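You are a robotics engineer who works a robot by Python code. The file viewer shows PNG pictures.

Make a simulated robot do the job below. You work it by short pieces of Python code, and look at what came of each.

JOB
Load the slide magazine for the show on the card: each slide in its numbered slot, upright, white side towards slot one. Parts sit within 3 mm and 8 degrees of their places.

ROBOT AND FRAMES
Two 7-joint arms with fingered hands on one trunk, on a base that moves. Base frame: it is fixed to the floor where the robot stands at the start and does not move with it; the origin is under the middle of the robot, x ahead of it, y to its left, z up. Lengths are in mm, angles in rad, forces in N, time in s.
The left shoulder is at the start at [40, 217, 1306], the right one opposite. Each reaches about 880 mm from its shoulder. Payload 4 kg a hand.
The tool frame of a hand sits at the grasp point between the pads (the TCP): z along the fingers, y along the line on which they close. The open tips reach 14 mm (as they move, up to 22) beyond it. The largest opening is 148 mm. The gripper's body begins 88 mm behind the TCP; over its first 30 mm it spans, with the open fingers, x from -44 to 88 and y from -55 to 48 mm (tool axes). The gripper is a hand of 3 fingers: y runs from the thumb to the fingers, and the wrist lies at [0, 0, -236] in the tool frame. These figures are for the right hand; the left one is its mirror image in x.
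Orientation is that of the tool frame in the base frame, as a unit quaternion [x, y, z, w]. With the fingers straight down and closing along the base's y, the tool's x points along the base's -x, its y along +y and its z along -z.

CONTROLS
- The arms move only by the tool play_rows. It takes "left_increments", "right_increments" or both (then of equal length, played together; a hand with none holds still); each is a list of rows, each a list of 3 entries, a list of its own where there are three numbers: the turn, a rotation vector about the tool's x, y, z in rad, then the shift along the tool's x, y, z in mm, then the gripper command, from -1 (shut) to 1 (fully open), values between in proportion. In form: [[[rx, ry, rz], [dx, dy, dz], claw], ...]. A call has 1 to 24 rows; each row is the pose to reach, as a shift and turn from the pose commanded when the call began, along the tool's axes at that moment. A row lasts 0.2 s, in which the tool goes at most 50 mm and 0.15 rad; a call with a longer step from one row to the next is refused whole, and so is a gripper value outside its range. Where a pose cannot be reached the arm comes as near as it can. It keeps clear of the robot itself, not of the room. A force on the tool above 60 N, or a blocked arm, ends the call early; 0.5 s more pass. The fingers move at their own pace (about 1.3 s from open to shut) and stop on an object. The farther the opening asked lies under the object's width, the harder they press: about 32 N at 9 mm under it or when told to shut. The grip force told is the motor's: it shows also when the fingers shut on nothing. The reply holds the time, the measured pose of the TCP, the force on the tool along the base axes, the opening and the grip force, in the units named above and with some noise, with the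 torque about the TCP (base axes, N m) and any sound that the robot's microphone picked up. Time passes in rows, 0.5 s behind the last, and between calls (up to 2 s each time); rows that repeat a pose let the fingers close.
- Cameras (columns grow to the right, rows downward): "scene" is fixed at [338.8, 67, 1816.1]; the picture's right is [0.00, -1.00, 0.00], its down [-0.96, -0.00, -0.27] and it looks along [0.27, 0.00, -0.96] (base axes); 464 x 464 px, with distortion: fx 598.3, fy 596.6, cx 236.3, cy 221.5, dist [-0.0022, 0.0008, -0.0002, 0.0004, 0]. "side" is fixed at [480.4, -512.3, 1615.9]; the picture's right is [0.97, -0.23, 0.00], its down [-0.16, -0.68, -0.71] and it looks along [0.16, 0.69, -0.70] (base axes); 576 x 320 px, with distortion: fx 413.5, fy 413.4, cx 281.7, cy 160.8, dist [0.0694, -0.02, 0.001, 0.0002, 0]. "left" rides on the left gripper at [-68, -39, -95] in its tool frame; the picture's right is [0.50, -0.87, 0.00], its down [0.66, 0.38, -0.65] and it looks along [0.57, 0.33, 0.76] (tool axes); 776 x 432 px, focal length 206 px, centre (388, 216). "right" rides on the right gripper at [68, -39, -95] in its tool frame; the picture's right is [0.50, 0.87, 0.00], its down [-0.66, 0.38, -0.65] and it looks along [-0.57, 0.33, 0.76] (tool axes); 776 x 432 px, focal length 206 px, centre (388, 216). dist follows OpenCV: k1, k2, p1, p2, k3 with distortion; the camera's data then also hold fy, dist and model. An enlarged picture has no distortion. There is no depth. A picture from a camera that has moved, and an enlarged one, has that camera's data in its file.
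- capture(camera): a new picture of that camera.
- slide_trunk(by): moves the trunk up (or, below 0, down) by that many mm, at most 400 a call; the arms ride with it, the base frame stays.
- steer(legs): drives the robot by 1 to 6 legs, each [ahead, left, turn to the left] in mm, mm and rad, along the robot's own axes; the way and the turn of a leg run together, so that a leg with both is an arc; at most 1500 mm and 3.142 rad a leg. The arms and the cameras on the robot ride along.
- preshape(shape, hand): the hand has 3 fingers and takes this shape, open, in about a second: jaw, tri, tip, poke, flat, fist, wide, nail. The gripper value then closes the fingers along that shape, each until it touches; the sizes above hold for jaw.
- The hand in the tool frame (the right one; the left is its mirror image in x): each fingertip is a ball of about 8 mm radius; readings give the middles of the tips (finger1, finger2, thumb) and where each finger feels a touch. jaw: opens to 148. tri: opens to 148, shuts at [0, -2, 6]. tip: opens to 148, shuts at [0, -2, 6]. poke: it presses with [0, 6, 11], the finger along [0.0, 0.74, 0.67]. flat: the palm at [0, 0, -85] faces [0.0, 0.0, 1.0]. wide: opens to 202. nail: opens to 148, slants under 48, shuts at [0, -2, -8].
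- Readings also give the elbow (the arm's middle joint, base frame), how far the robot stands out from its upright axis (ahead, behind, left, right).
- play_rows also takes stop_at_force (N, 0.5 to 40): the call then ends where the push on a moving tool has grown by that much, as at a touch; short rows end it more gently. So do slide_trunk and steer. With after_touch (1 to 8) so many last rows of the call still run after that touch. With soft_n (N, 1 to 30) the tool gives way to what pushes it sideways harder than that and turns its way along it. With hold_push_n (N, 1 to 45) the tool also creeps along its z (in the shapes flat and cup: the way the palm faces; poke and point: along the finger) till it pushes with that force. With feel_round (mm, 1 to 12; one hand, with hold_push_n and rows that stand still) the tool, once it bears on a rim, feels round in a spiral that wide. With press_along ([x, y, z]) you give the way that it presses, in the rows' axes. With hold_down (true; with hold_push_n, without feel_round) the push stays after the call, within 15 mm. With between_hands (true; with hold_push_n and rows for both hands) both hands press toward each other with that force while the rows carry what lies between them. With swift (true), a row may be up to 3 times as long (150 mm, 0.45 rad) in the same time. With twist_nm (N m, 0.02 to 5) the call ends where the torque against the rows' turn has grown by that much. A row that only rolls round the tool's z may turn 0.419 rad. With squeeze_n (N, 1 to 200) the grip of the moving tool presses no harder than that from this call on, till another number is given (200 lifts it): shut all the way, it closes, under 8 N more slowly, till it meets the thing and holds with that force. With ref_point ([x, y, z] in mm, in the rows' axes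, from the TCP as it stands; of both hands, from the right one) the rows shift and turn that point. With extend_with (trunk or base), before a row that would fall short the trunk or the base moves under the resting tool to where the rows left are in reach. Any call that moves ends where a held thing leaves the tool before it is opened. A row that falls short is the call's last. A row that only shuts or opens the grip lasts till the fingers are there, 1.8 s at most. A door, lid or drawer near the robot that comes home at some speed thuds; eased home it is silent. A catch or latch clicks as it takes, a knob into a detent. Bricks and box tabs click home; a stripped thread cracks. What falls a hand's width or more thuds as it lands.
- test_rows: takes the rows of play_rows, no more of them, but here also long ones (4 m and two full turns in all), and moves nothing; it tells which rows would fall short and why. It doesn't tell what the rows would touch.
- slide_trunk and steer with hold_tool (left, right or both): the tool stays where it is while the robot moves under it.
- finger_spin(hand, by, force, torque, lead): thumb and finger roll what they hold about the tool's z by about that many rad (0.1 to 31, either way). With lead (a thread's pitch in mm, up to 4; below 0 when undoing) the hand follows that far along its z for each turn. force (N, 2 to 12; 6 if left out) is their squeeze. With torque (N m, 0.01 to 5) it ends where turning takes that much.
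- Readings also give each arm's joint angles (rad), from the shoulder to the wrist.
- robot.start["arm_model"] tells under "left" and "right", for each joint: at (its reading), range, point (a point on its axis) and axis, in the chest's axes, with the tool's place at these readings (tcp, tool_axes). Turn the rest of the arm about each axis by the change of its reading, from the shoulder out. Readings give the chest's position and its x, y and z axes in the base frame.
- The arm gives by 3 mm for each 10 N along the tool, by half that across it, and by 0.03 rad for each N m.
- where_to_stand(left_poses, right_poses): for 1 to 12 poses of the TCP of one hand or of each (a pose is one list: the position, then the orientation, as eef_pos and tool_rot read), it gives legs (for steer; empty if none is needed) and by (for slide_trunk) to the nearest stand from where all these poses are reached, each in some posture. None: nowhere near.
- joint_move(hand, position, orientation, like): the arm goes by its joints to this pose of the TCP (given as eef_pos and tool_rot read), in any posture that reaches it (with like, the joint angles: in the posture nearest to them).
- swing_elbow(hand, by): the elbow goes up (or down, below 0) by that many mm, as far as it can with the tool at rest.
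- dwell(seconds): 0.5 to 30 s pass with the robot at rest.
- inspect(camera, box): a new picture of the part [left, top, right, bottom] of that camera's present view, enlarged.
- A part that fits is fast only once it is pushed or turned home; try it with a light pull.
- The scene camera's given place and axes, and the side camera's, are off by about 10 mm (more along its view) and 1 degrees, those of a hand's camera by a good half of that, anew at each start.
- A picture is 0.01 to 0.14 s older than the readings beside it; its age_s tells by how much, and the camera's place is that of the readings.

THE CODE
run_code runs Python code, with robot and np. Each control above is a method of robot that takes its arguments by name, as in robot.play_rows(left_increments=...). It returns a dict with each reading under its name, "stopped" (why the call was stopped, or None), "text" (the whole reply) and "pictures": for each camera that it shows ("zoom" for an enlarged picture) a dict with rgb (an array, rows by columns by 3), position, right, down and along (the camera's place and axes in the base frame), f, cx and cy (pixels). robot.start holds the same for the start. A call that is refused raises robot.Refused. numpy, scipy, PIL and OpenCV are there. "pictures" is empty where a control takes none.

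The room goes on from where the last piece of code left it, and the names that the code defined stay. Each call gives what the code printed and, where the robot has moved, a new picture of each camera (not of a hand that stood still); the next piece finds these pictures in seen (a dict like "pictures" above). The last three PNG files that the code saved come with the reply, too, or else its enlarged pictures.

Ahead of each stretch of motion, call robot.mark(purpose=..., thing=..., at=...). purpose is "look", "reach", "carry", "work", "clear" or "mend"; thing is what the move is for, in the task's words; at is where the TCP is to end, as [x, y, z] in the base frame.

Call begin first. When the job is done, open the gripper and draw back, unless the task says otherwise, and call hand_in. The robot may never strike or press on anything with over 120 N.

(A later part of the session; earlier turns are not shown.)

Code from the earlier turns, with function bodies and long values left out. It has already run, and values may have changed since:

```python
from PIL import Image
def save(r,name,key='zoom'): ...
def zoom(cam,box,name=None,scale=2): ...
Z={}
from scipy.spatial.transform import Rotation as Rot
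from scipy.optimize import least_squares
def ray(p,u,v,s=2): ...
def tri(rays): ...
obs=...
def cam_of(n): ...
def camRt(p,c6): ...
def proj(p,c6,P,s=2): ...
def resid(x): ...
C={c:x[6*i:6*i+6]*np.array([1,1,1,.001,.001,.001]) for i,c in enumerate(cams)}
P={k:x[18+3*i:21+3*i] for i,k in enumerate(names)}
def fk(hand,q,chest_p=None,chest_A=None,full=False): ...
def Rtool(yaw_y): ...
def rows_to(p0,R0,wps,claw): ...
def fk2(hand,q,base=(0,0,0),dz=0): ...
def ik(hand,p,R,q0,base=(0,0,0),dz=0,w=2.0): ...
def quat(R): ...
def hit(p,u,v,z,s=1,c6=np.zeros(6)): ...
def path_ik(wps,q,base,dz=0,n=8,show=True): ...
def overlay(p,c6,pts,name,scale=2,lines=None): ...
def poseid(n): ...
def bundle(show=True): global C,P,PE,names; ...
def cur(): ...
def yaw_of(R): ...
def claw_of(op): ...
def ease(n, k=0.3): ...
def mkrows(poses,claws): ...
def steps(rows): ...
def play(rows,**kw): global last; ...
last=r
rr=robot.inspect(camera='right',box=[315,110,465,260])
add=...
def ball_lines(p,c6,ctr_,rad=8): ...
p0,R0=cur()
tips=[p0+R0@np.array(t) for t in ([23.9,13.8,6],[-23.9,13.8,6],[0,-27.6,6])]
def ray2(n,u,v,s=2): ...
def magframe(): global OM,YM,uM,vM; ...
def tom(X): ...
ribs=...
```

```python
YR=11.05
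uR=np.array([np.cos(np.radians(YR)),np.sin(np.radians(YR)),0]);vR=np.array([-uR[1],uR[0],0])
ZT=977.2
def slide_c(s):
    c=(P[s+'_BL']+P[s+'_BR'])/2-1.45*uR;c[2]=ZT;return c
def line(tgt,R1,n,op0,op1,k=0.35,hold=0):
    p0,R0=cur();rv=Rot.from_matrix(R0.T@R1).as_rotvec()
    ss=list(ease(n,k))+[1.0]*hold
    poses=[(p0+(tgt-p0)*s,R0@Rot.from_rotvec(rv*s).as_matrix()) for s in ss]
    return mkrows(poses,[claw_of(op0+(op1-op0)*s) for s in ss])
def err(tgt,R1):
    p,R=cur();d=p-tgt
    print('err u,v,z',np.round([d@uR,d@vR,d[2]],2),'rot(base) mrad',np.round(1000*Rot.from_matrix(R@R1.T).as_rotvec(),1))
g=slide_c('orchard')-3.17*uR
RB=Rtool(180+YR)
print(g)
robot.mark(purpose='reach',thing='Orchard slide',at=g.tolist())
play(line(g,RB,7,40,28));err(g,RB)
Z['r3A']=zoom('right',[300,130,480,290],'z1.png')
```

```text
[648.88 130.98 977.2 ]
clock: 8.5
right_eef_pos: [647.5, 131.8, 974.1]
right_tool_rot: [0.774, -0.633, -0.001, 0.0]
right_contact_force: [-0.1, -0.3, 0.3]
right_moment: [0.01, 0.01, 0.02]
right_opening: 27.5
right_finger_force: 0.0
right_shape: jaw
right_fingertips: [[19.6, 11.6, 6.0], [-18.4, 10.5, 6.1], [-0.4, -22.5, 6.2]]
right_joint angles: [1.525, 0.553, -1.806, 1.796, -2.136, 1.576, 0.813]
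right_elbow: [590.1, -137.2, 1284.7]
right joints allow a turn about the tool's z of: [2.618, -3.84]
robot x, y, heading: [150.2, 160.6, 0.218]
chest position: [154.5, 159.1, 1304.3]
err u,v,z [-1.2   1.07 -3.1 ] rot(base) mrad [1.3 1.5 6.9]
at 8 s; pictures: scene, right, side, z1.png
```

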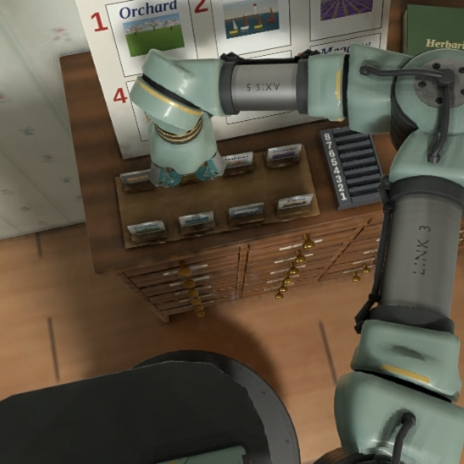

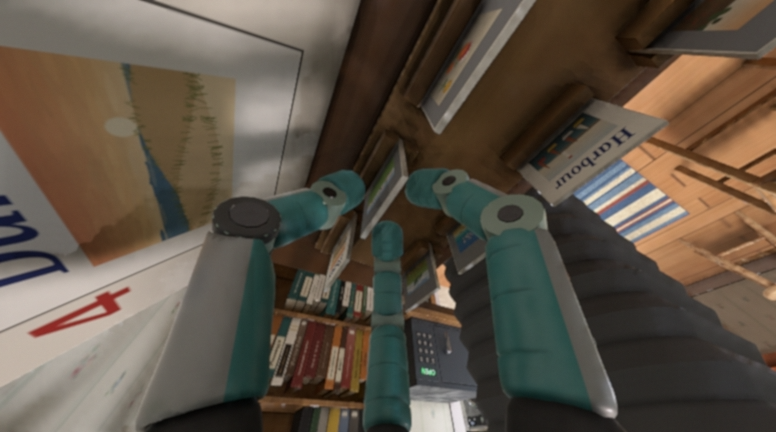

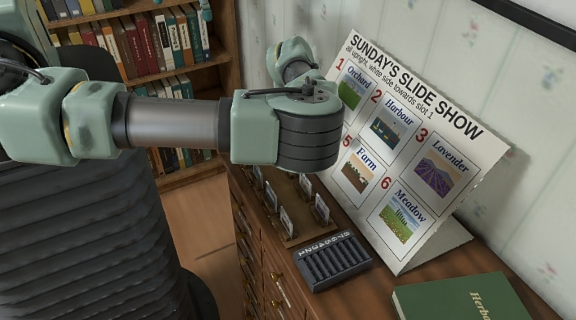

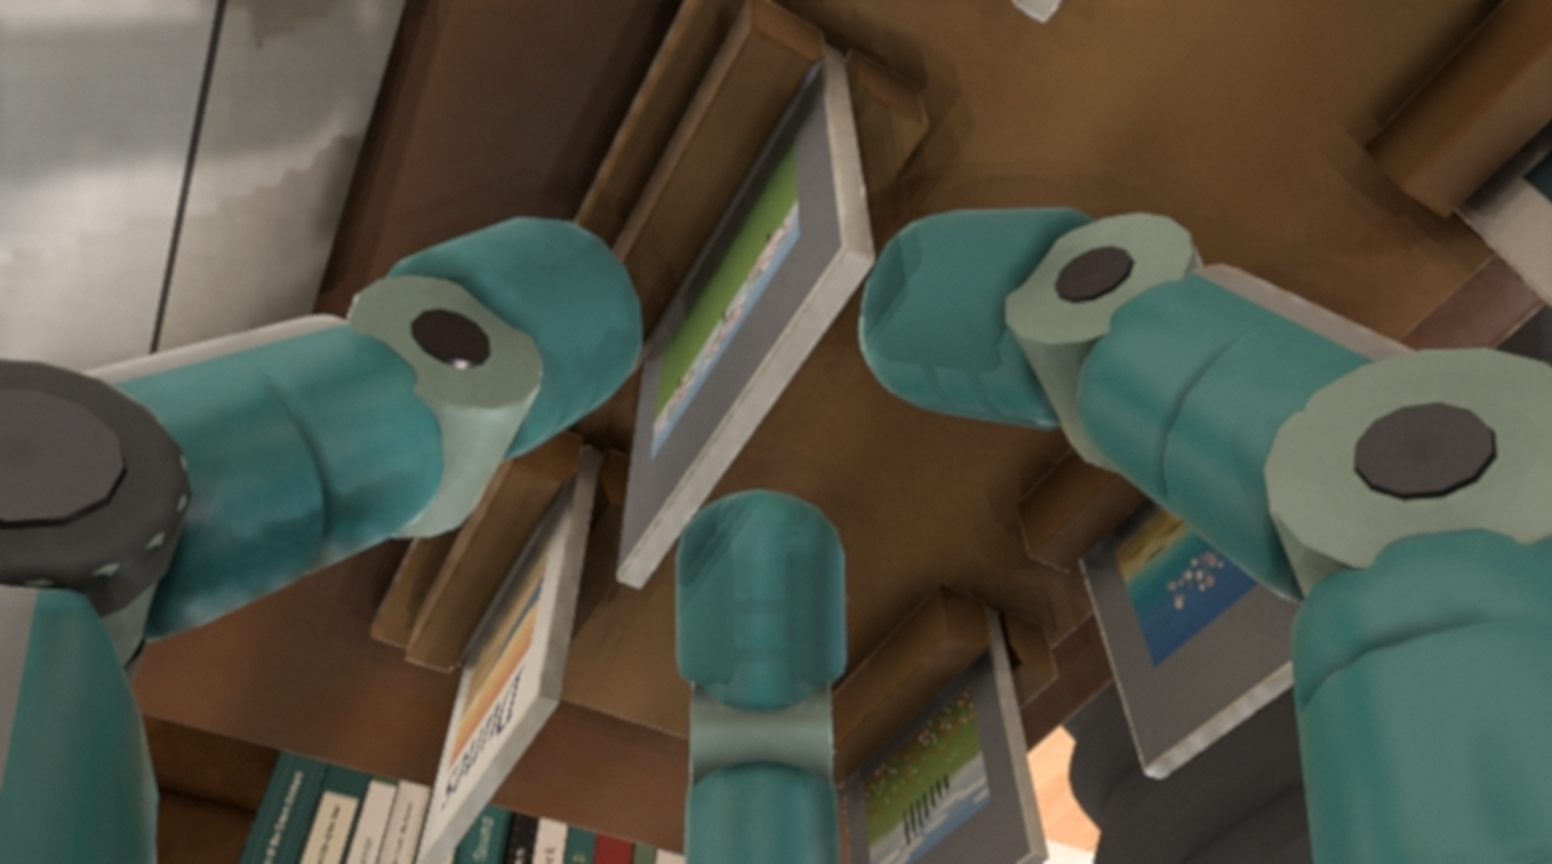

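```python
def rel(p,pos,q):
    R=Rot.from_quat(q).as_matrix();Rc,o=camRt(p,np.zeros(6))
    return R.T@(o-np.array(pos)),R.T@Rc
L=[(robot.start['pictures']['right'],[437.4,-117.5,1250.1],[0,1,-.002,.001]),(Z['r1A'],[599.5,138.8,1247.2],[-.11,.994,-.001,.001]),(Z['r2A'],[653.1,130.2,1027.9],[.774,-.633,.001,.002]),(Z['r3A'],last['right_eef_pos'],last['right_tool_rot'])]
np.set_printoptions(precision=4)
for a_ in L:
    t,Rr=rel(*a_);print(t,Rr.T.ravel())
print(last['right_eef_pos'],last['right_tool_rot'])
np.set_printoptions(precision=2)
add={'orchard_BR':[('r3A',843,251)],'orchard_FR':[('r3A',873,263)],'orchard_BL':[('r3A',617,579)],'orchard_FL':[('r3A',640,589)],'dunes_BR':[('r3A',537,696)],'dunes_FR':[('r3A',559,702)]}
for k,v in add.items(): print(k,proj(Z['r3A'],C['right'],P[k])[0][0],v); obs[k].extend(v)
bundle(False)
for k in('orchard_BR','orchard_FR','orchard_BL','orchard_FL'): print(P[k])
```

```text
[ 68.7122 -39.1756 -93.8817] [ 0.5004  0.8658 -0.001  -0.6561  0.3784 -0.653  -0.565   0.3274  0.7574]
[ 67.3884 -40.1049 -95.631 ] [ 0.4993  0.8664  0.     -0.6562  0.3782 -0.653  -0.5658  0.326   0.7574]
[ 68.7464 -39.1439 -94.292 ] [ 0.5007  0.8656  0.0001 -0.6552  0.3791 -0.6535 -0.5657  0.3272  0.7569]
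[ 69.4875 -38.9378 -95.5571] [ 0.4975  0.8675 -0.0003 -0.6552  0.3756 -0.6554 -0.5685  0.3263  0.7552]
[647.5, 131.8, 974.1] [0.774, -0.633, -0.001, 0.0]
orchard_BR [832.85 248.59] [('r3A', 843, 251)]
orchard_FR [858.17 261.18] [('r3A', 873, 263)]
orchard_BL [606.63 579.96] [('r3A', 617, 579)]
orchard_FL [628.07 588.19] [('r3A', 640, 589)]
dunes_BR [528.89 694.45] [('r3A', 537, 696)]
dunes_FR [552.2  700.91] [('r3A', 559, 702)]
[[  1.32  -1.02   5.68 -13.17   9.94  -7.88]
 [ -8.09  -1.93  -3.29  -1.92   7.17   6.57]
 [  1.21   0.91   3.47   3.68  -5.85  18.53]
 [ -0.19  -0.06   0.22   0.8   -0.     0.45]
 [  0.22   0.1   -0.19   0.14   0.31  -0.64]
 [  0.46   0.03   0.04  -0.76  -0.25   0.89]
 [ -0.49  -0.05  -0.04   0.06  -0.36  -0.22]] ['r0', 'r1', 'r2', 'r3'] rms 0.6062730399089423
sd cam [0.68 2.51 2.94 1.75 2.32 2.67] sd pt0 [0.66 0.7  3.82]
dunes 49.96 11.11 [639.22 204.37 978.57]
orchard 49.88 10.9 [653.32 131.48 978.56]
meadow 49.88 11.13 [560.59 189.03 978.53]
farm 49.91 10.9 [603.   -29.59 978.59]
lav 49.96 11.11 [681.68 -14.27 978.55]
harbour 49.88 10.99 [588.88  43.32 978.45]
[658.04 106.99 978.7 ]
[655.28 106.38 978.69]
[648.61 155.97 978.43]
[645.86 155.42 978.58]
at 8 s; pictures: none, as the robot has not moved
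```

```python
tn=np.array([68.2,-39.35,-95.0])
al=np.array([-0.5654,0.3264,0.7575]);al/=np.linalg.norm(al);ri=np.array([.5,np.sqrt(3)/2,0]);ri-=al*(ri@al);ri/=np.linalg.norm(ri);Rn=np.array([ri,np.cross(al,ri),al]).T
def tcp_from_cam(p,pe=np.zeros(6)):
    R,o=camRt(p,C['right']+pe)
    Rm=Rn@Rot.from_rotvec(C['right'][3:]).as_matrix();tm=tn+Rn@C['right'][:3]
    Rt=R@Rm.T;return o-Rt@tm,Rt
pv,Rv=tcp_from_cam(Z['r3A'],PE['r3'])
print(pv,yaw_of(Rv),Rv[:,2],cur()[0],yaw_of(cur()[1]))
for k in('orchard_BR','orchard_FR','orchard_BL','orchard_FL'): print(k,Rv.T@(P[k]-pv))
tips=[pv+Rv@np.array(t) for t in ([18.9,10.9,6],[-18.9,10.9,6],[0,-21.8,6])]
overlay(Z['r3A'],C['right']+PE['r3'],P,'z1.png',lines=sum([ball_lines(Z['r3A'],C['right']+PE['r3'],t) for t in tips],[]))
```

```text
[647.74 131.13 974.92] -168.72236205239003 [-0.  0. -1.] [647.5 131.8 974.1] -168.5545668107652
orchard_BR [25.66 -5.37 -3.91]
orchard_FR [25.72 -2.55 -3.9 ]
orchard_BL [-24.21  -5.7   -3.41]
orchard_FL [-24.21  -2.9   -3.55]
at 8 s; pictures: z1.png
```

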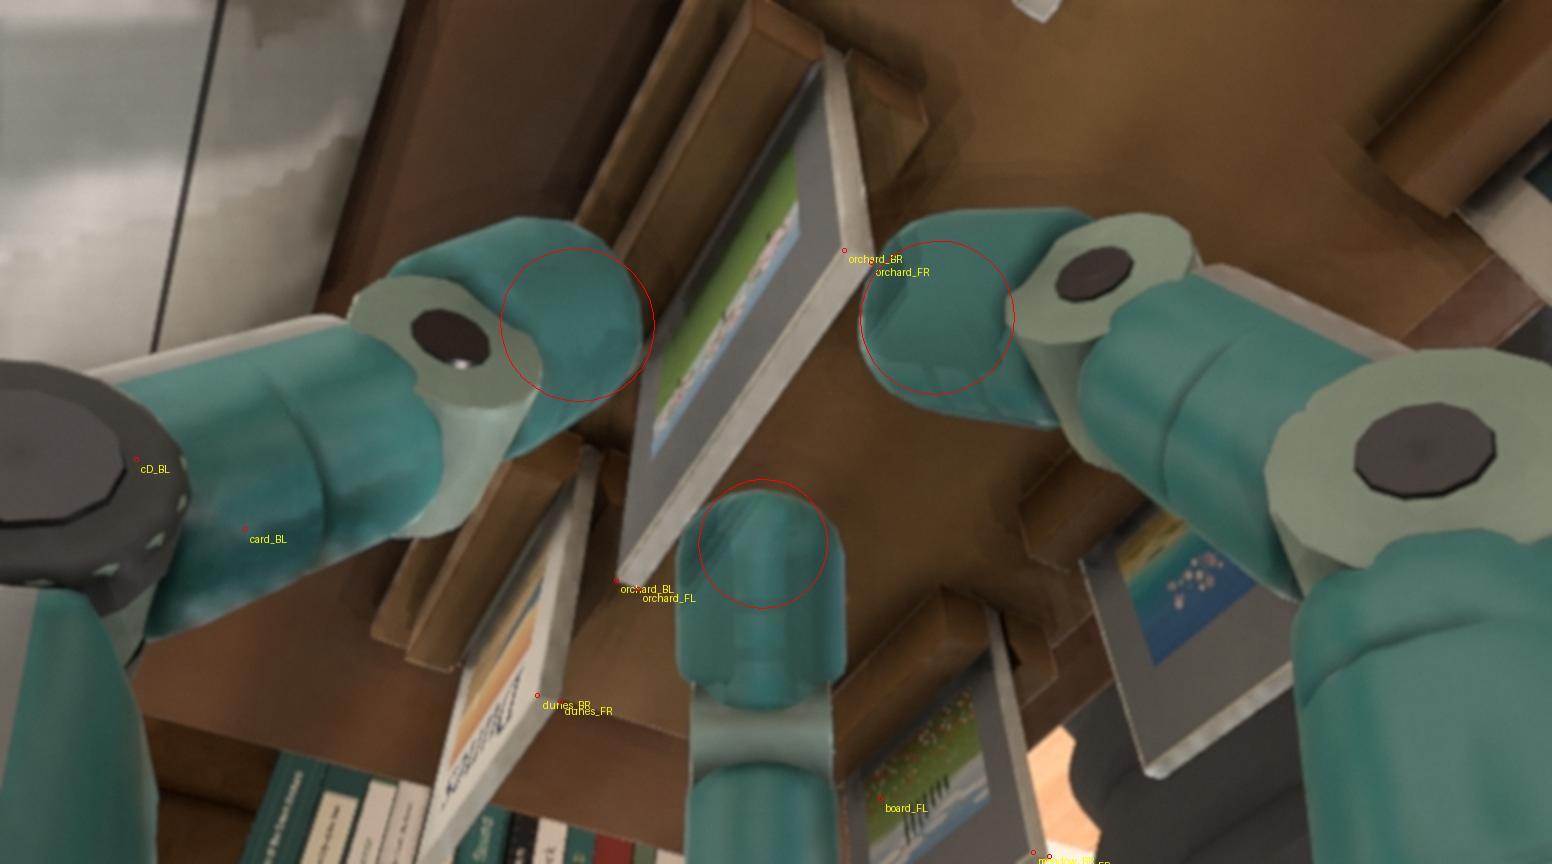

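```python
sh=[0.8,-0.6,0]
play([[[0,0,0],sh,claw_of(18)],[[0,0,0],sh,-1]],squeeze_n=10)
Z['r4A']=zoom('right',[300,130,480,290],'z1.png')
```

```text
clock: 10.1
right_eef_pos: [647.9, 131.4, 974.6]
right_tool_rot: [0.774, -0.633, -0.001, 0.0]
right_contact_force: [1.0, 0.0, -0.4]
right_moment: [0.0, 0.0, -0.03]
right_opening: 1.9
right_finger_force: 9.7
right_shape: jaw
right_fingertips: [[5.9, 5.0, 5.9], [-6.0, 5.0, 4.7], [-0.2, -10.0, 6.1]]
right_touch: [[2.6, 1.2, 5.2], [-3.6, 0.9, 5.5], [0.1, -4.4, 6.1]]
right_joint angles: [1.525, 0.555, -1.806, 1.796, -2.136, 1.576, 0.813]
right_elbow: [588.2, -137.4, 1283.4]
right joints allow a turn about the tool's z of: [2.618, -3.84]
robot x, y, heading: [150.2, 160.6, 0.218]
chest position: [154.7, 159.0, 1304.3]
at 10 s; pictures: scene, right, side, z1.png
```

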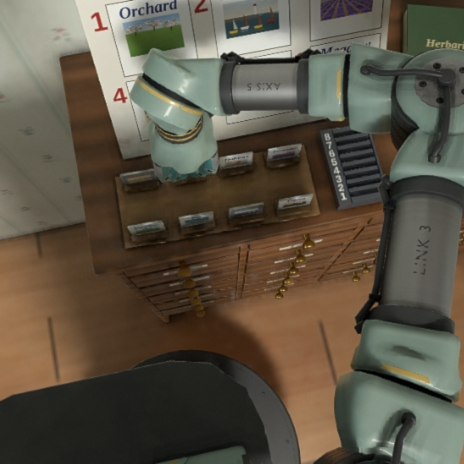

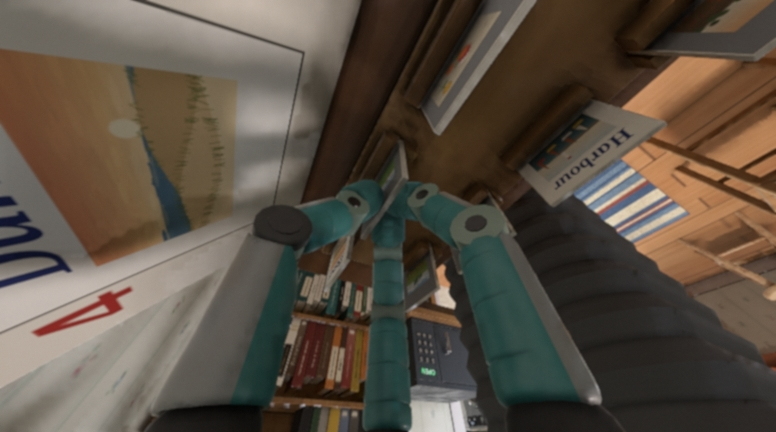

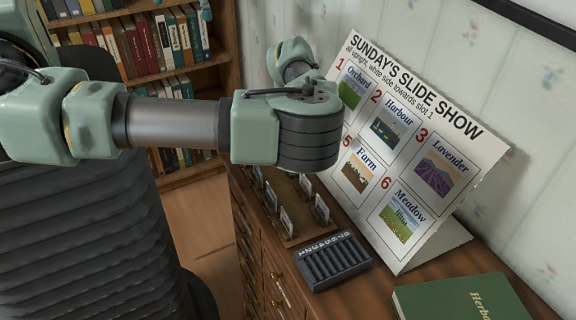

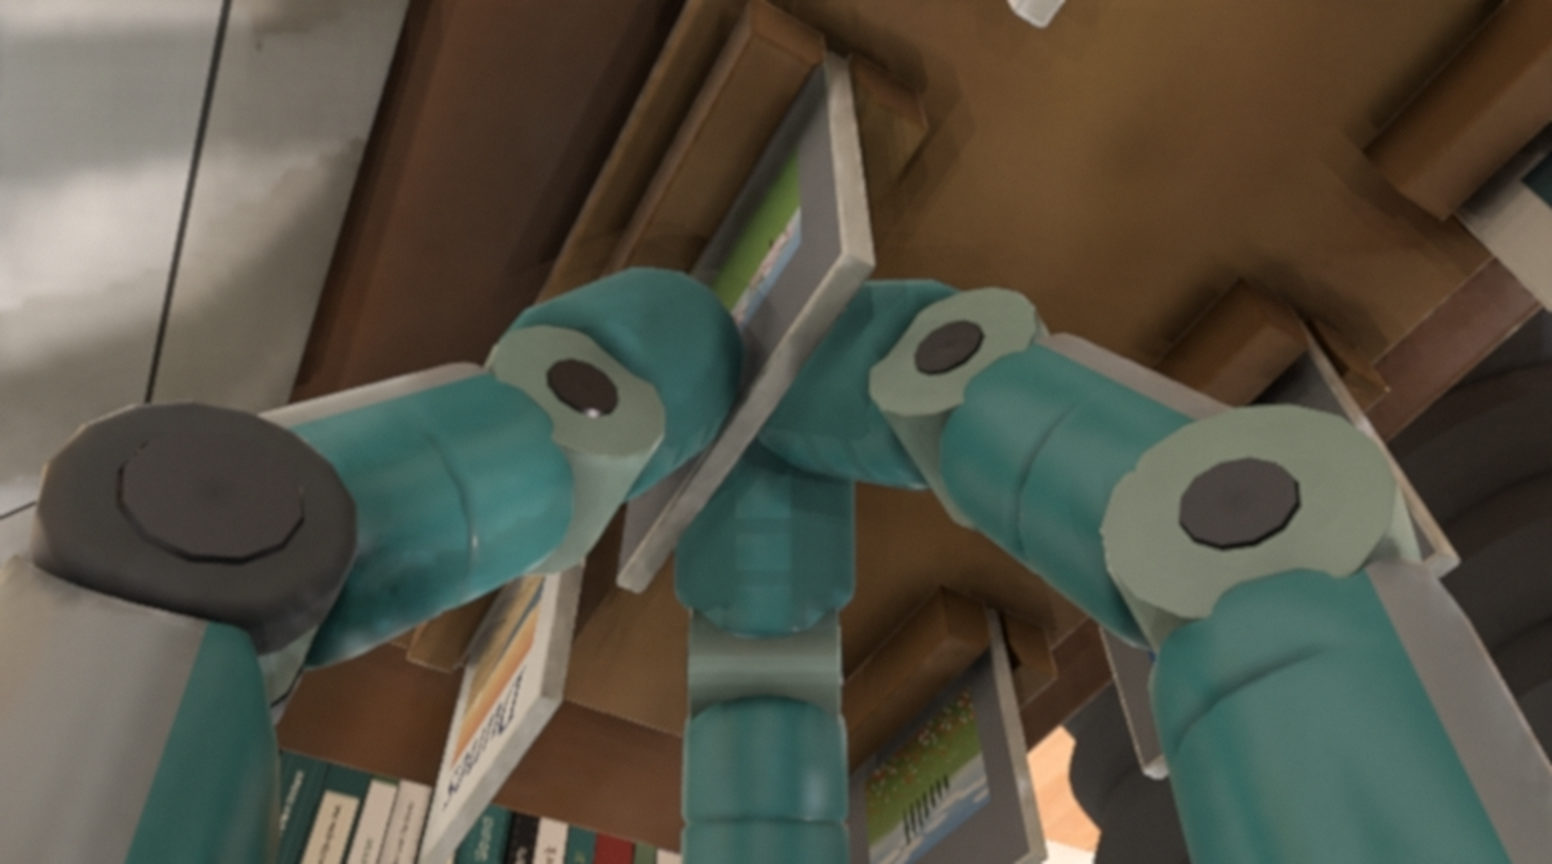

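```python
magframe()
RM=Rtool(180+YM)
ZM=P['strip_FR'][2]
def slot_c(k): return OM+(13.1+14*(k-1))*uM-27.93*vM
def curve(pts,rads):
    pts=[np.array(p,float) for p in pts];out=[pts[0]]
    for i in range(1,len(pts)-1):
        a,b,c_=pts[i-1],pts[i],pts[i+1];r1,r2=rads[i-1]
        r1=min(r1,np.linalg.norm(a-b));r2=min(r2,np.linalg.norm(c_-b))
        s=b+(a-b)/np.linalg.norm(a-b)*r1;e=b+(c_-b)/np.linalg.norm(c_-b)*r2
        out+=[(1-t)**2*s+2*t*(1-t)*b+t*t*e for t in np.linspace(0,1,25)]
    out.append(pts[-1]);out=np.array(out)
    d=np.concatenate([[0],np.cumsum(np.linalg.norm(np.diff(out,axis=0),axis=1))])
    return (lambda s:np.array([np.interp(s*d[-1],d,out[:,j]) for j in range(3)])),d[-1]
def carry_rows(tgt,R1,zc,n,op=None,turn=(0.2,0.85),rads=((22,35),(35,22)),k=0.33):
    p0,R0=cur()
    f,Lp=curve([p0,[p0[0],p0[1],zc],[tgt[0],tgt[1],zc],tgt],rads)
    rv=Rot.from_matrix(R0.T@R1).as_rotvec()
    ss=ease(n,k)
    poses=[(f(s),R0@Rot.from_rotvec(rv*np.clip((s-turn[0])/(turn[1]-turn[0]),0,1)).as_matrix()) for s in ss]
    return mkrows(poses,[-1 if op is None else claw_of(op(s)) for s in ss]),poses
held=np.array([0.7,-3.6,46.3])  # middle of the slide's lower edge in the tool frame
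hov=slot_c(1)+[0,0,8]-RM@held
rows,poses=carry_rows(hov,RM,cur()[0][2]+66,16)
print(hov,steps(rows));print(np.array([p for p,_ in poses]))
t=robot.test_rows(right_increments=rows);print(t['text'])
if 'every row is in reach' in t['text']:
    robot.mark(purpose='carry',thing='Orchard slide to slot 1',at=(hov-[0,0,32]).tolist())
    play(rows);err(hov,RM)
    Z['r5A']=zoom('right',[300,85,500,255],'z1.png')
    Z['s5']=zoom('side',[282,200,392,296],'z2.png')
```

```text
[ 616.65 -139.95 1006.57] (0.002, np.float64(32.1))
[[ 647.9   131.4   979.03]
 [ 647.9   131.4   989.26]
 [ 647.9   131.4  1005.28]
 [ 647.72  129.85 1026.9 ]
 [ 645.11  107.15 1040.  ]
 [ 641.46   75.46 1040.6 ]
 [ 637.78   43.53 1040.6 ]
 [ 634.11   11.61 1040.6 ]
 [ 630.43  -20.32 1040.6 ]
 [ 626.75  -52.25 1040.6 ]
 [ 623.1   -83.96 1040.6 ]
 [ 619.94 -111.39 1040.4 ]
 [ 617.57 -132.02 1034.57]
 [ 616.67 -139.8  1021.22]
 [ 616.65 -139.95 1011.  ]
 [ 616.65 -139.95 1006.57]]
every row is in reach
right fingertips at the last pose, as now bent (base frame): [[613.0, -146.0, 1002.0], [610.0, -135.0, 1002.0], [626.0, -137.0, 1001.0]]
clock: 14.5
right_eef_pos: [615.2, -139.6, 1008.4]
right_tool_rot: [0.777, -0.63, 0.0, 0.001]
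right_contact_force: [1.0, -0.2, -0.6]
right_moment: [0.01, 0.0, -0.01]
right_opening: 1.9
right_finger_force: 10.1
right_shape: jaw
right_fingertips: [[5.9, 5.0, 5.9], [-6.0, 5.0, 4.7], [0.0, -8.9, 5.6]]
right_touch: [[2.8, 2.1, 5.5], [-3.1, 2.1, 5.2], [-0.3, -3.9, 6.0]]
right_joint angles: [1.726, 1.281, -1.962, 2.051, -2.119, 1.592, 0.311]
right_elbow: [436.5, -345.6, 1312.6]
right joints allow a turn about the tool's z of: [2.793, -3.316]
robot x, y, heading: [150.2, 160.6, 0.218]
chest position: [153.2, 160.5, 1303.5]
err u,v,z [-1.36  0.62  1.83] rot(base) mrad [-1.6  1.3 -6.1]
at 14 s; pictures: scene, right, side, z1.png, z2.png
```

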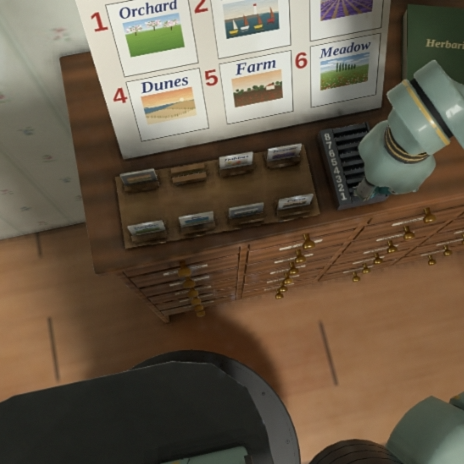

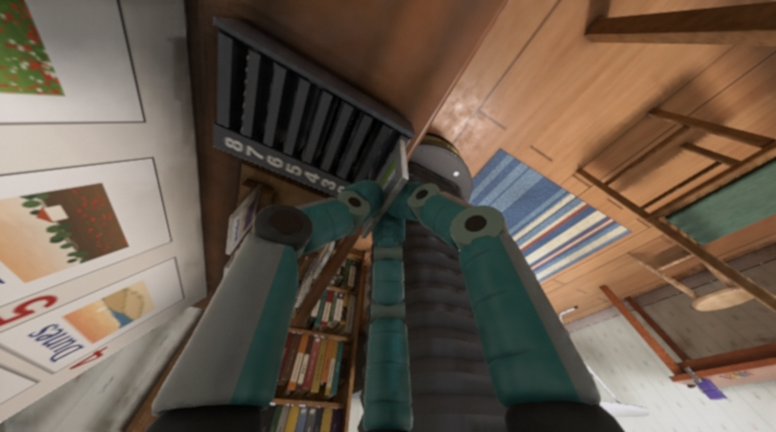

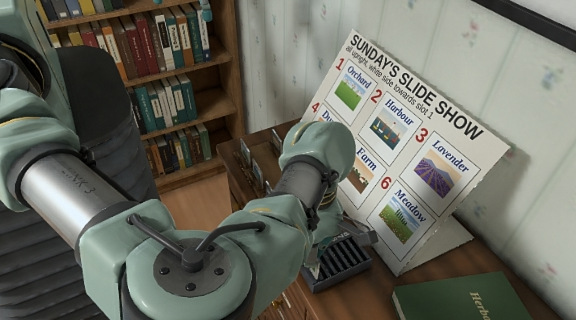

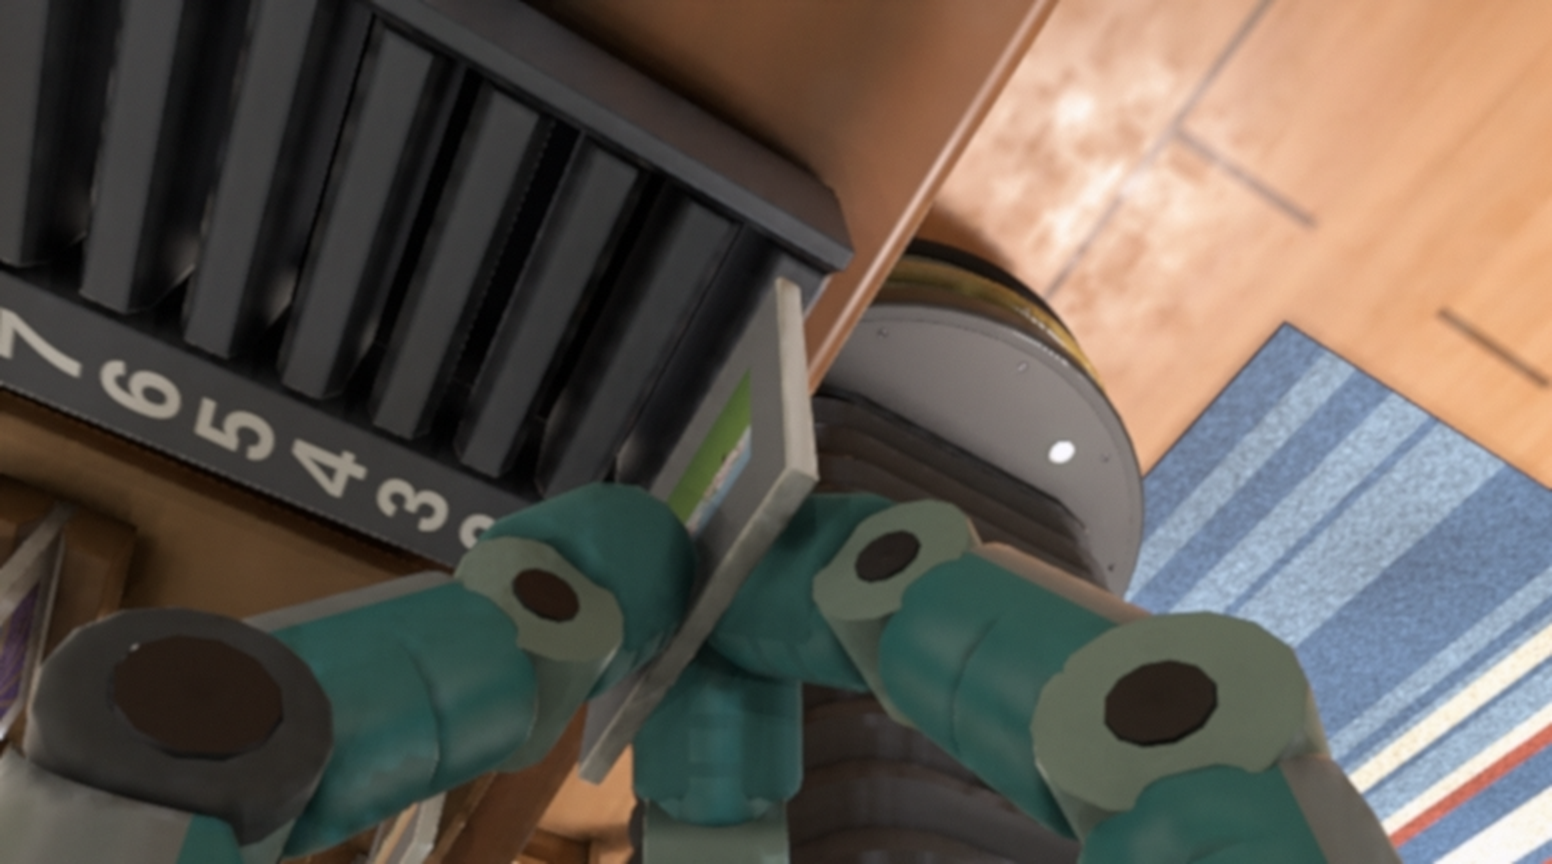

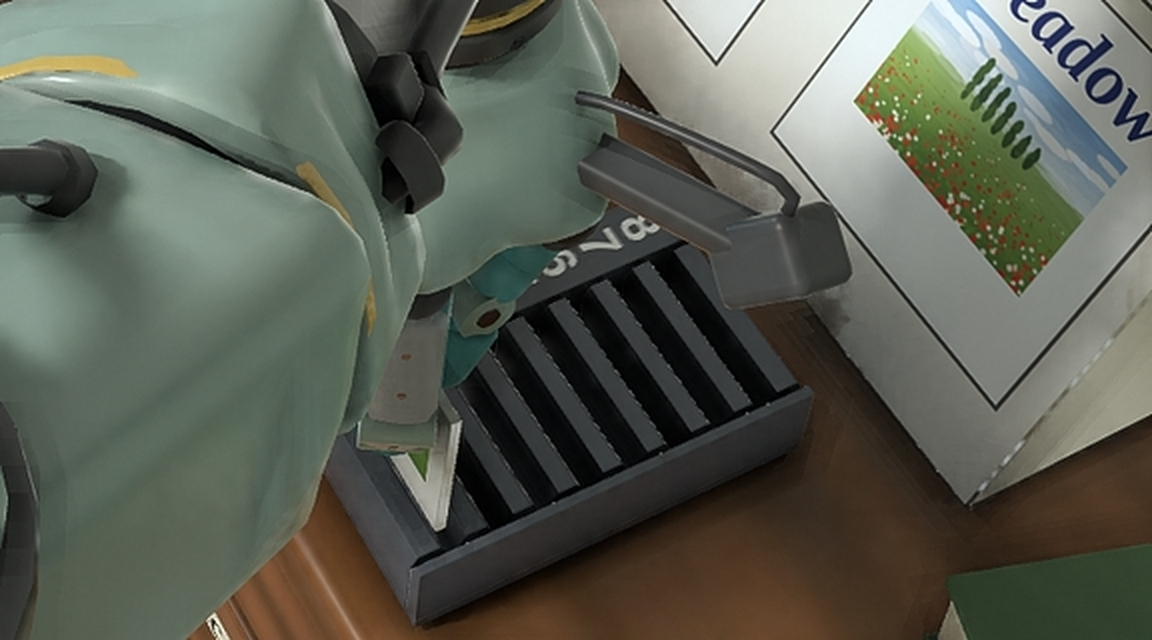

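```python
def M(u,v,z=0): return OM+u*uM+v*vM+np.array([0,0,z])
def magpts():
    d={}
    for k in range(9):
        f=13.1+14*(k-1)+4.2 if k>0 else 2.3; b=13.1+14*k-4.2 if k<8 else 122
        d[f'{k}LF']=M(f,-1.95);d[f'{k}LB']=M(b,-1.95);d[f'{k}RF']=M(f,-53.9);d[f'{k}RB']=M(b,-53.9)
    d.update(sFL=M(0,18.1),sBL=M(124.2,18.1),sBR=M(124.2,0),sFR=M(0,0),wFO=M(0,-58.75),wBO=M(124.2,-58.75),wFI=M(0,-55.9),wBI=M(124.2,-55.9))
    return d
def maglines():
    d=magpts();L=[]
    for k in range(9):
        q=[d[f'{k}LF'],d[f'{k}LB'],d[f'{k}RB'],d[f'{k}RF']];L+=list(zip(q,q[1:]+q[:1]))
    for q in([d['sFL'],d['sBL'],d['sBR'],d['sFR']],[d['wFO'],d['wBO'],d['wBI'],d['wFI']]): L+=list(zip(q,q[1:]+q[:1]))
    return L
def bright(p,g=0.6):
    q=dict(p);q['rgb']=(255*(p['rgb']/255.)**g).astype(np.uint8);return q
Z['r5B']=zoom('right',[200,10,430,200])
Image.fromarray(bright(Z['r5B'])['rgb']).resize((1552,864),Image.LANCZOS).save('z1.png')
print({k:np.round(proj(Z['r5B'],C['right'],X)[0][0]).tolist() for k,X in magpts().items()})
Z['r5C']=zoom('right',[345,130,435,245],'z2.png')
```

```text
{'0LF': [1064.0, 833.0], '0LB': [1033.0, 819.0], '0RF': [1212.0, 593.0], '0RB': [1176.0, 573.0], '1LF': [992.0, 801.0], '1LB': [964.0, 789.0], '1RF': [1129.0, 547.0], '1RB': [1097.0, 529.0], '2LF': [921.0, 770.0], '2LB': [891.0, 757.0], '2RF': [1048.0, 501.0], '2RB': [1013.0, 482.0], '3LF': [846.0, 737.0], '3LB': [815.0, 724.0], '3RF': [960.0, 453.0], '3RB': [924.0, 432.0], '4LF': [767.0, 702.0], '4LB': [734.0, 688.0], '4RF': [867.0, 400.0], '4RB': [828.0, 379.0], '5LF': [683.0, 666.0], '5LB': [649.0, 651.0], '5RF': [768.0, 345.0], '5RB': [726.0, 321.0], '6LF': [595.0, 627.0], '6LB': [558.0, 611.0], '6RF': [661.0, 285.0], '6RB': [616.0, 260.0], '7LF': [501.0, 586.0], '7LB': [462.0, 569.0], '7RF':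 [546.0, 220.0], '7RB': [498.0, 193.0], '8LF': [401.0, 542.0], '8LB': [352.0, 520.0], '8RF': [422.0, 151.0], '8RB': [359.0, 116.0], 'sFL': [1030.0, 910.0], 'sBL': [334.0, 628.0], 'sBR': [335.0, 525.0], 'sFR': [1070.0, 845.0], 'wFO': [1241.0, 573.0], 'wBO': [339.0, 54.0], 'wFI': [1231.0, 589.0], 'wBI': [338.0, 84.0]}
at 14 s; pictures: z1.png, z2.png
```

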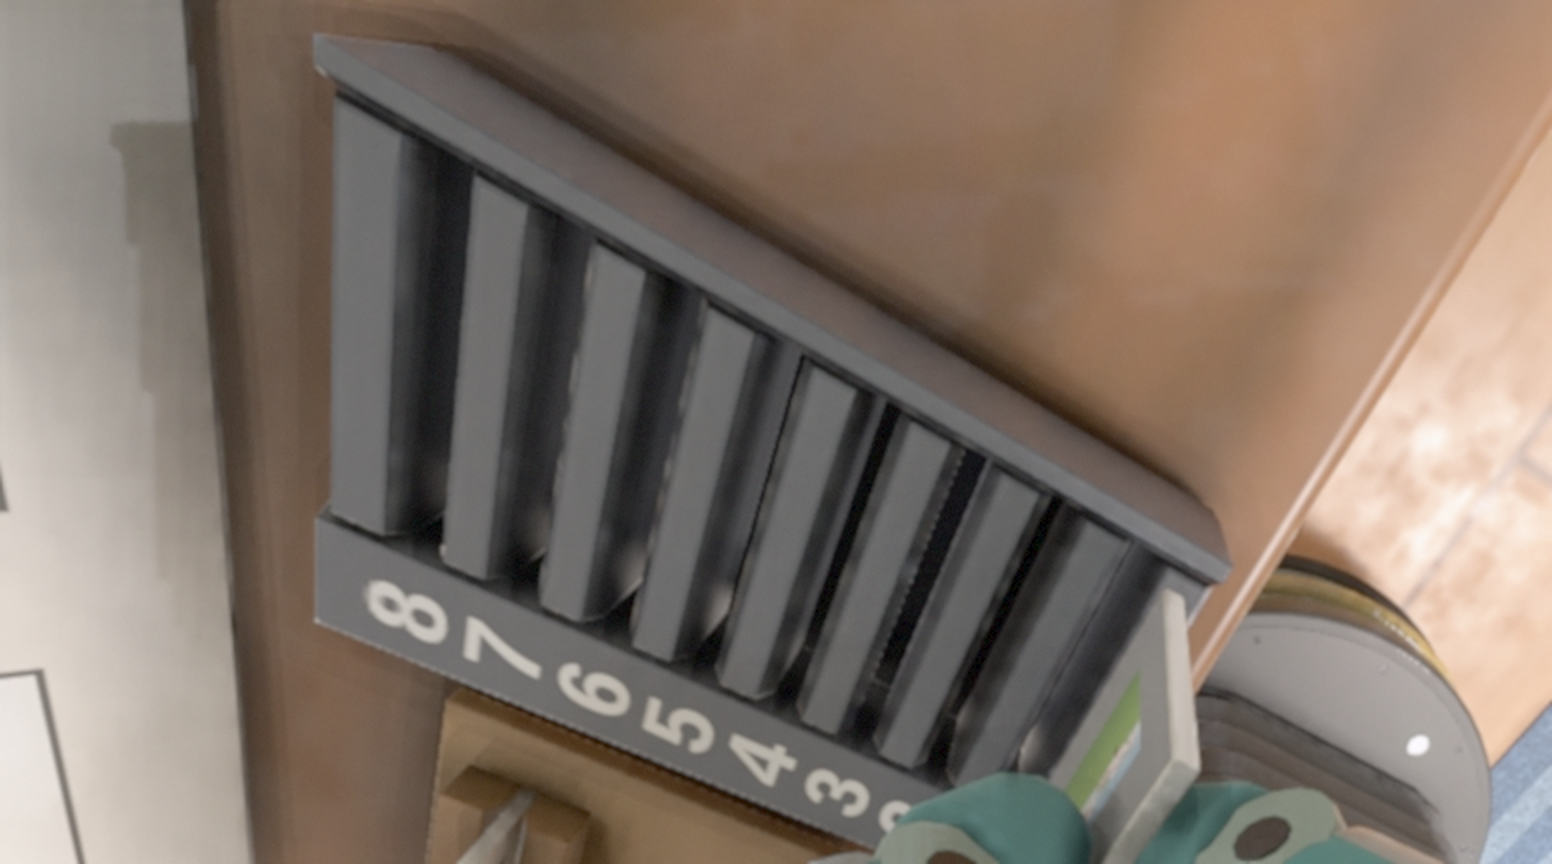

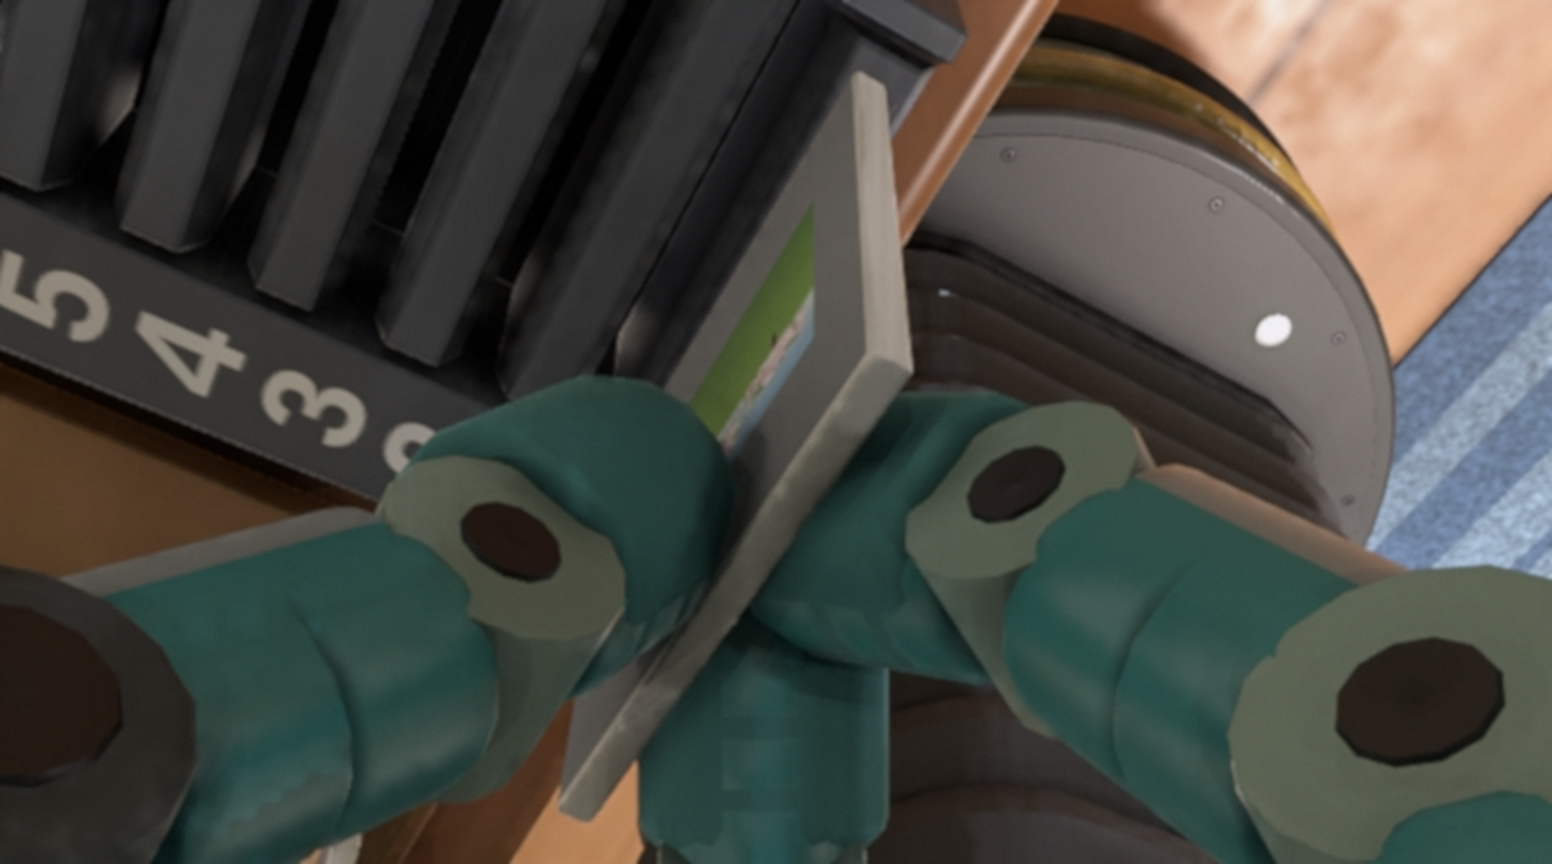

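```python
def pnp(picobs,model,prior=(2,2,2,.004,.004,.004)):
    # picobs: {picname:{pt:(u,v)}}; returns camera pose error (camera axes)
    def f(x):
        pe=x*np.array([1,1,1,.001,.001,.001]);r=list(pe/np.array(prior))
        for n,o in picobs.items():
            uv,_=proj(Z[n],C['right']+pe,np.array([model[k] for k in o]));r+=list(((uv-np.array(list(o.values())))/1.5).ravel())
        return np.array(r)
    s=least_squares(f,np.zeros(6),loss='soft_l1');print('pnp',s.x,'rms px',1.5*np.sqrt(np.mean(s.fun[6:]**2)),'max',1.5*np.abs(s.fun[6:]).max())
    return s.x*np.array([1,1,1,.001,.001,.001])
# slide corners in slide frame (axes like the tool's; origin at the middle of the top face)
SM={'tN-':[25,-1.45,0],'tN+':[25,1.45,0],'tF-':[-25,-1.45,0],'tF+':[-25,1.45,0],'bN-':[25,-1.45,50],'bN+':[25,1.45,50],'bF-':[-25,-1.45,50],'bF+':[-25,1.45,50]}
SM={k:np.array(v,float) for k,v in SM.items()}
def proj_tool(p,X,s=2):
    Rm=Rn@Rot.from_rotvec(C['right'][3:]).as_matrix();tm=tn+Rn@C['right'][:3]
    q=(np.atleast_2d(X)-tm)@Rm
    return np.stack([(q[:,0]/q[:,2]*p['f']+p['cx'])*s,(q[:,1]/q[:,2]*p['f']+p['cy'])*s],1)
def slide_in_hand(n,o,y0=-3.6):
    def f(x):
        R=Rot.from_rotvec(x[3:]*.001).as_matrix()
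        X=np.array([SM[k] for k in o])@R.T+x[:3]
        return np.concatenate([((proj_tool(Z[n],X)-np.array(list(o.values())))/1.5).ravel(),x[3:]/40,[(x[1]-y0)/0.7]])
    s=least_squares(f,np.array([0,-3.5,-2,0,0,0.]))
    R=Rot.from_rotvec(s.x[3:]*.001).as_matrix()
    print('slide in hand: top',s.x[:3],'rot mrad',s.x[3:],'bottom',s.x[:3]+R@[0,0,50],'res',np.round(1.5*s.fun[:-4],1))
    return s.x[:3],R
o5={'wBO':(315,34),'wBI':(315,64),'sBR':(315,517),'sBL':(315,622),'wFO':(1230,567),'wFI':(1220,583),'8LF':(385,535),'7LB':(443,561),'7LF':(484,579),'6LB':(540,604),'6LF':(577,622),'5LB':(633,646),'5LF':(667,661),'4LB':(719,683),'4LF':(752,698),'3LB':(801,720),'3LF':(833,734),'2LB':(878,755),'2LF':(910,769),'7RB':(479,176),'7RF':(527,204),'6RB':(598,245),'6RF':(645,271),'5RB':(710,307),'5RF':(753,332),'4RB':(812,365),'4RF':(853,388),'3RB':(910,421),'3RF':(948,442),'2RB':(1000,472),'2RF':(1036,492),'1RB':(1086,520),'1RF':(1119,540)}
pe=pnp({'r5B':o5},magpts())
pv,Rv=tcp_from_cam(Z['r5B'],pe);print('tcp vision',pv,yaw_of(Rv),Rv[:,2]*1000,'cam reading',tcp_from_cam(Z['r5B'])[0],'eef',cur()[0],yaw_of(cur()[1]))
ts,Rs=slide_in_hand('r5C',{'tN-':(863,356),'tN+':(913,370),'tF-':(559,806),'tF+':(585,821),'bN-':(855,72),'bN+':(886,85)})
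def report(pv,Rv,ts,Rs,k):
    for nm,X in(('top mid',[0,0,0]),('bottom mid',[0,0,50]),('bottom near',[25,0,50]),('bottom far',[-25,0,50])):
        print(nm,'rel. slot (u,v,z)',tom(pv+Rv@(ts+Rs@np.array(X)))-[13.1+14*(k-1),-27.93,0])
report(pv,Rv,ts,Rs,1)
overlay(bright(Z['r5B']),C['right']+pe,{},'z1.png',lines=maglines())
```

```text
pnp [ 1.59  2.38  2.75 13.86 -0.06 -0.77] rms px 1.044667769956015 max 3.403901991821158
tcp vision [ 612.54 -139.96 1006.3 ] -168.173003003352 [   7.75  -10.43 -999.92] cam reading [ 615.27 -140.62 1007.87] eef [ 615.2 -139.6 1008.4] -168.07108182072002
slide in hand: top [ 0.24 -3.83 -3.33] rot mrad [-32.67  20.39   0.61] bottom [ 1.26 -2.2  46.64] res [ 6.1 -2.7 -6.3  2.7 -2.5  1.6  2.8 -1.2  1.8 -1.6 -1.8  1.3]
top mid rel. slot (u,v,z) [-3.81  1.33 57.38]
bottom mid rel. slot (u,v,z) [-5.18 -0.27  7.43]
bottom near rel. slot (u,v,z) [ -5.39 -25.25   8.23]
bottom far rel. slot (u,v,z) [-4.97 24.72  6.62]
at 14 s; pictures: z1.png
```

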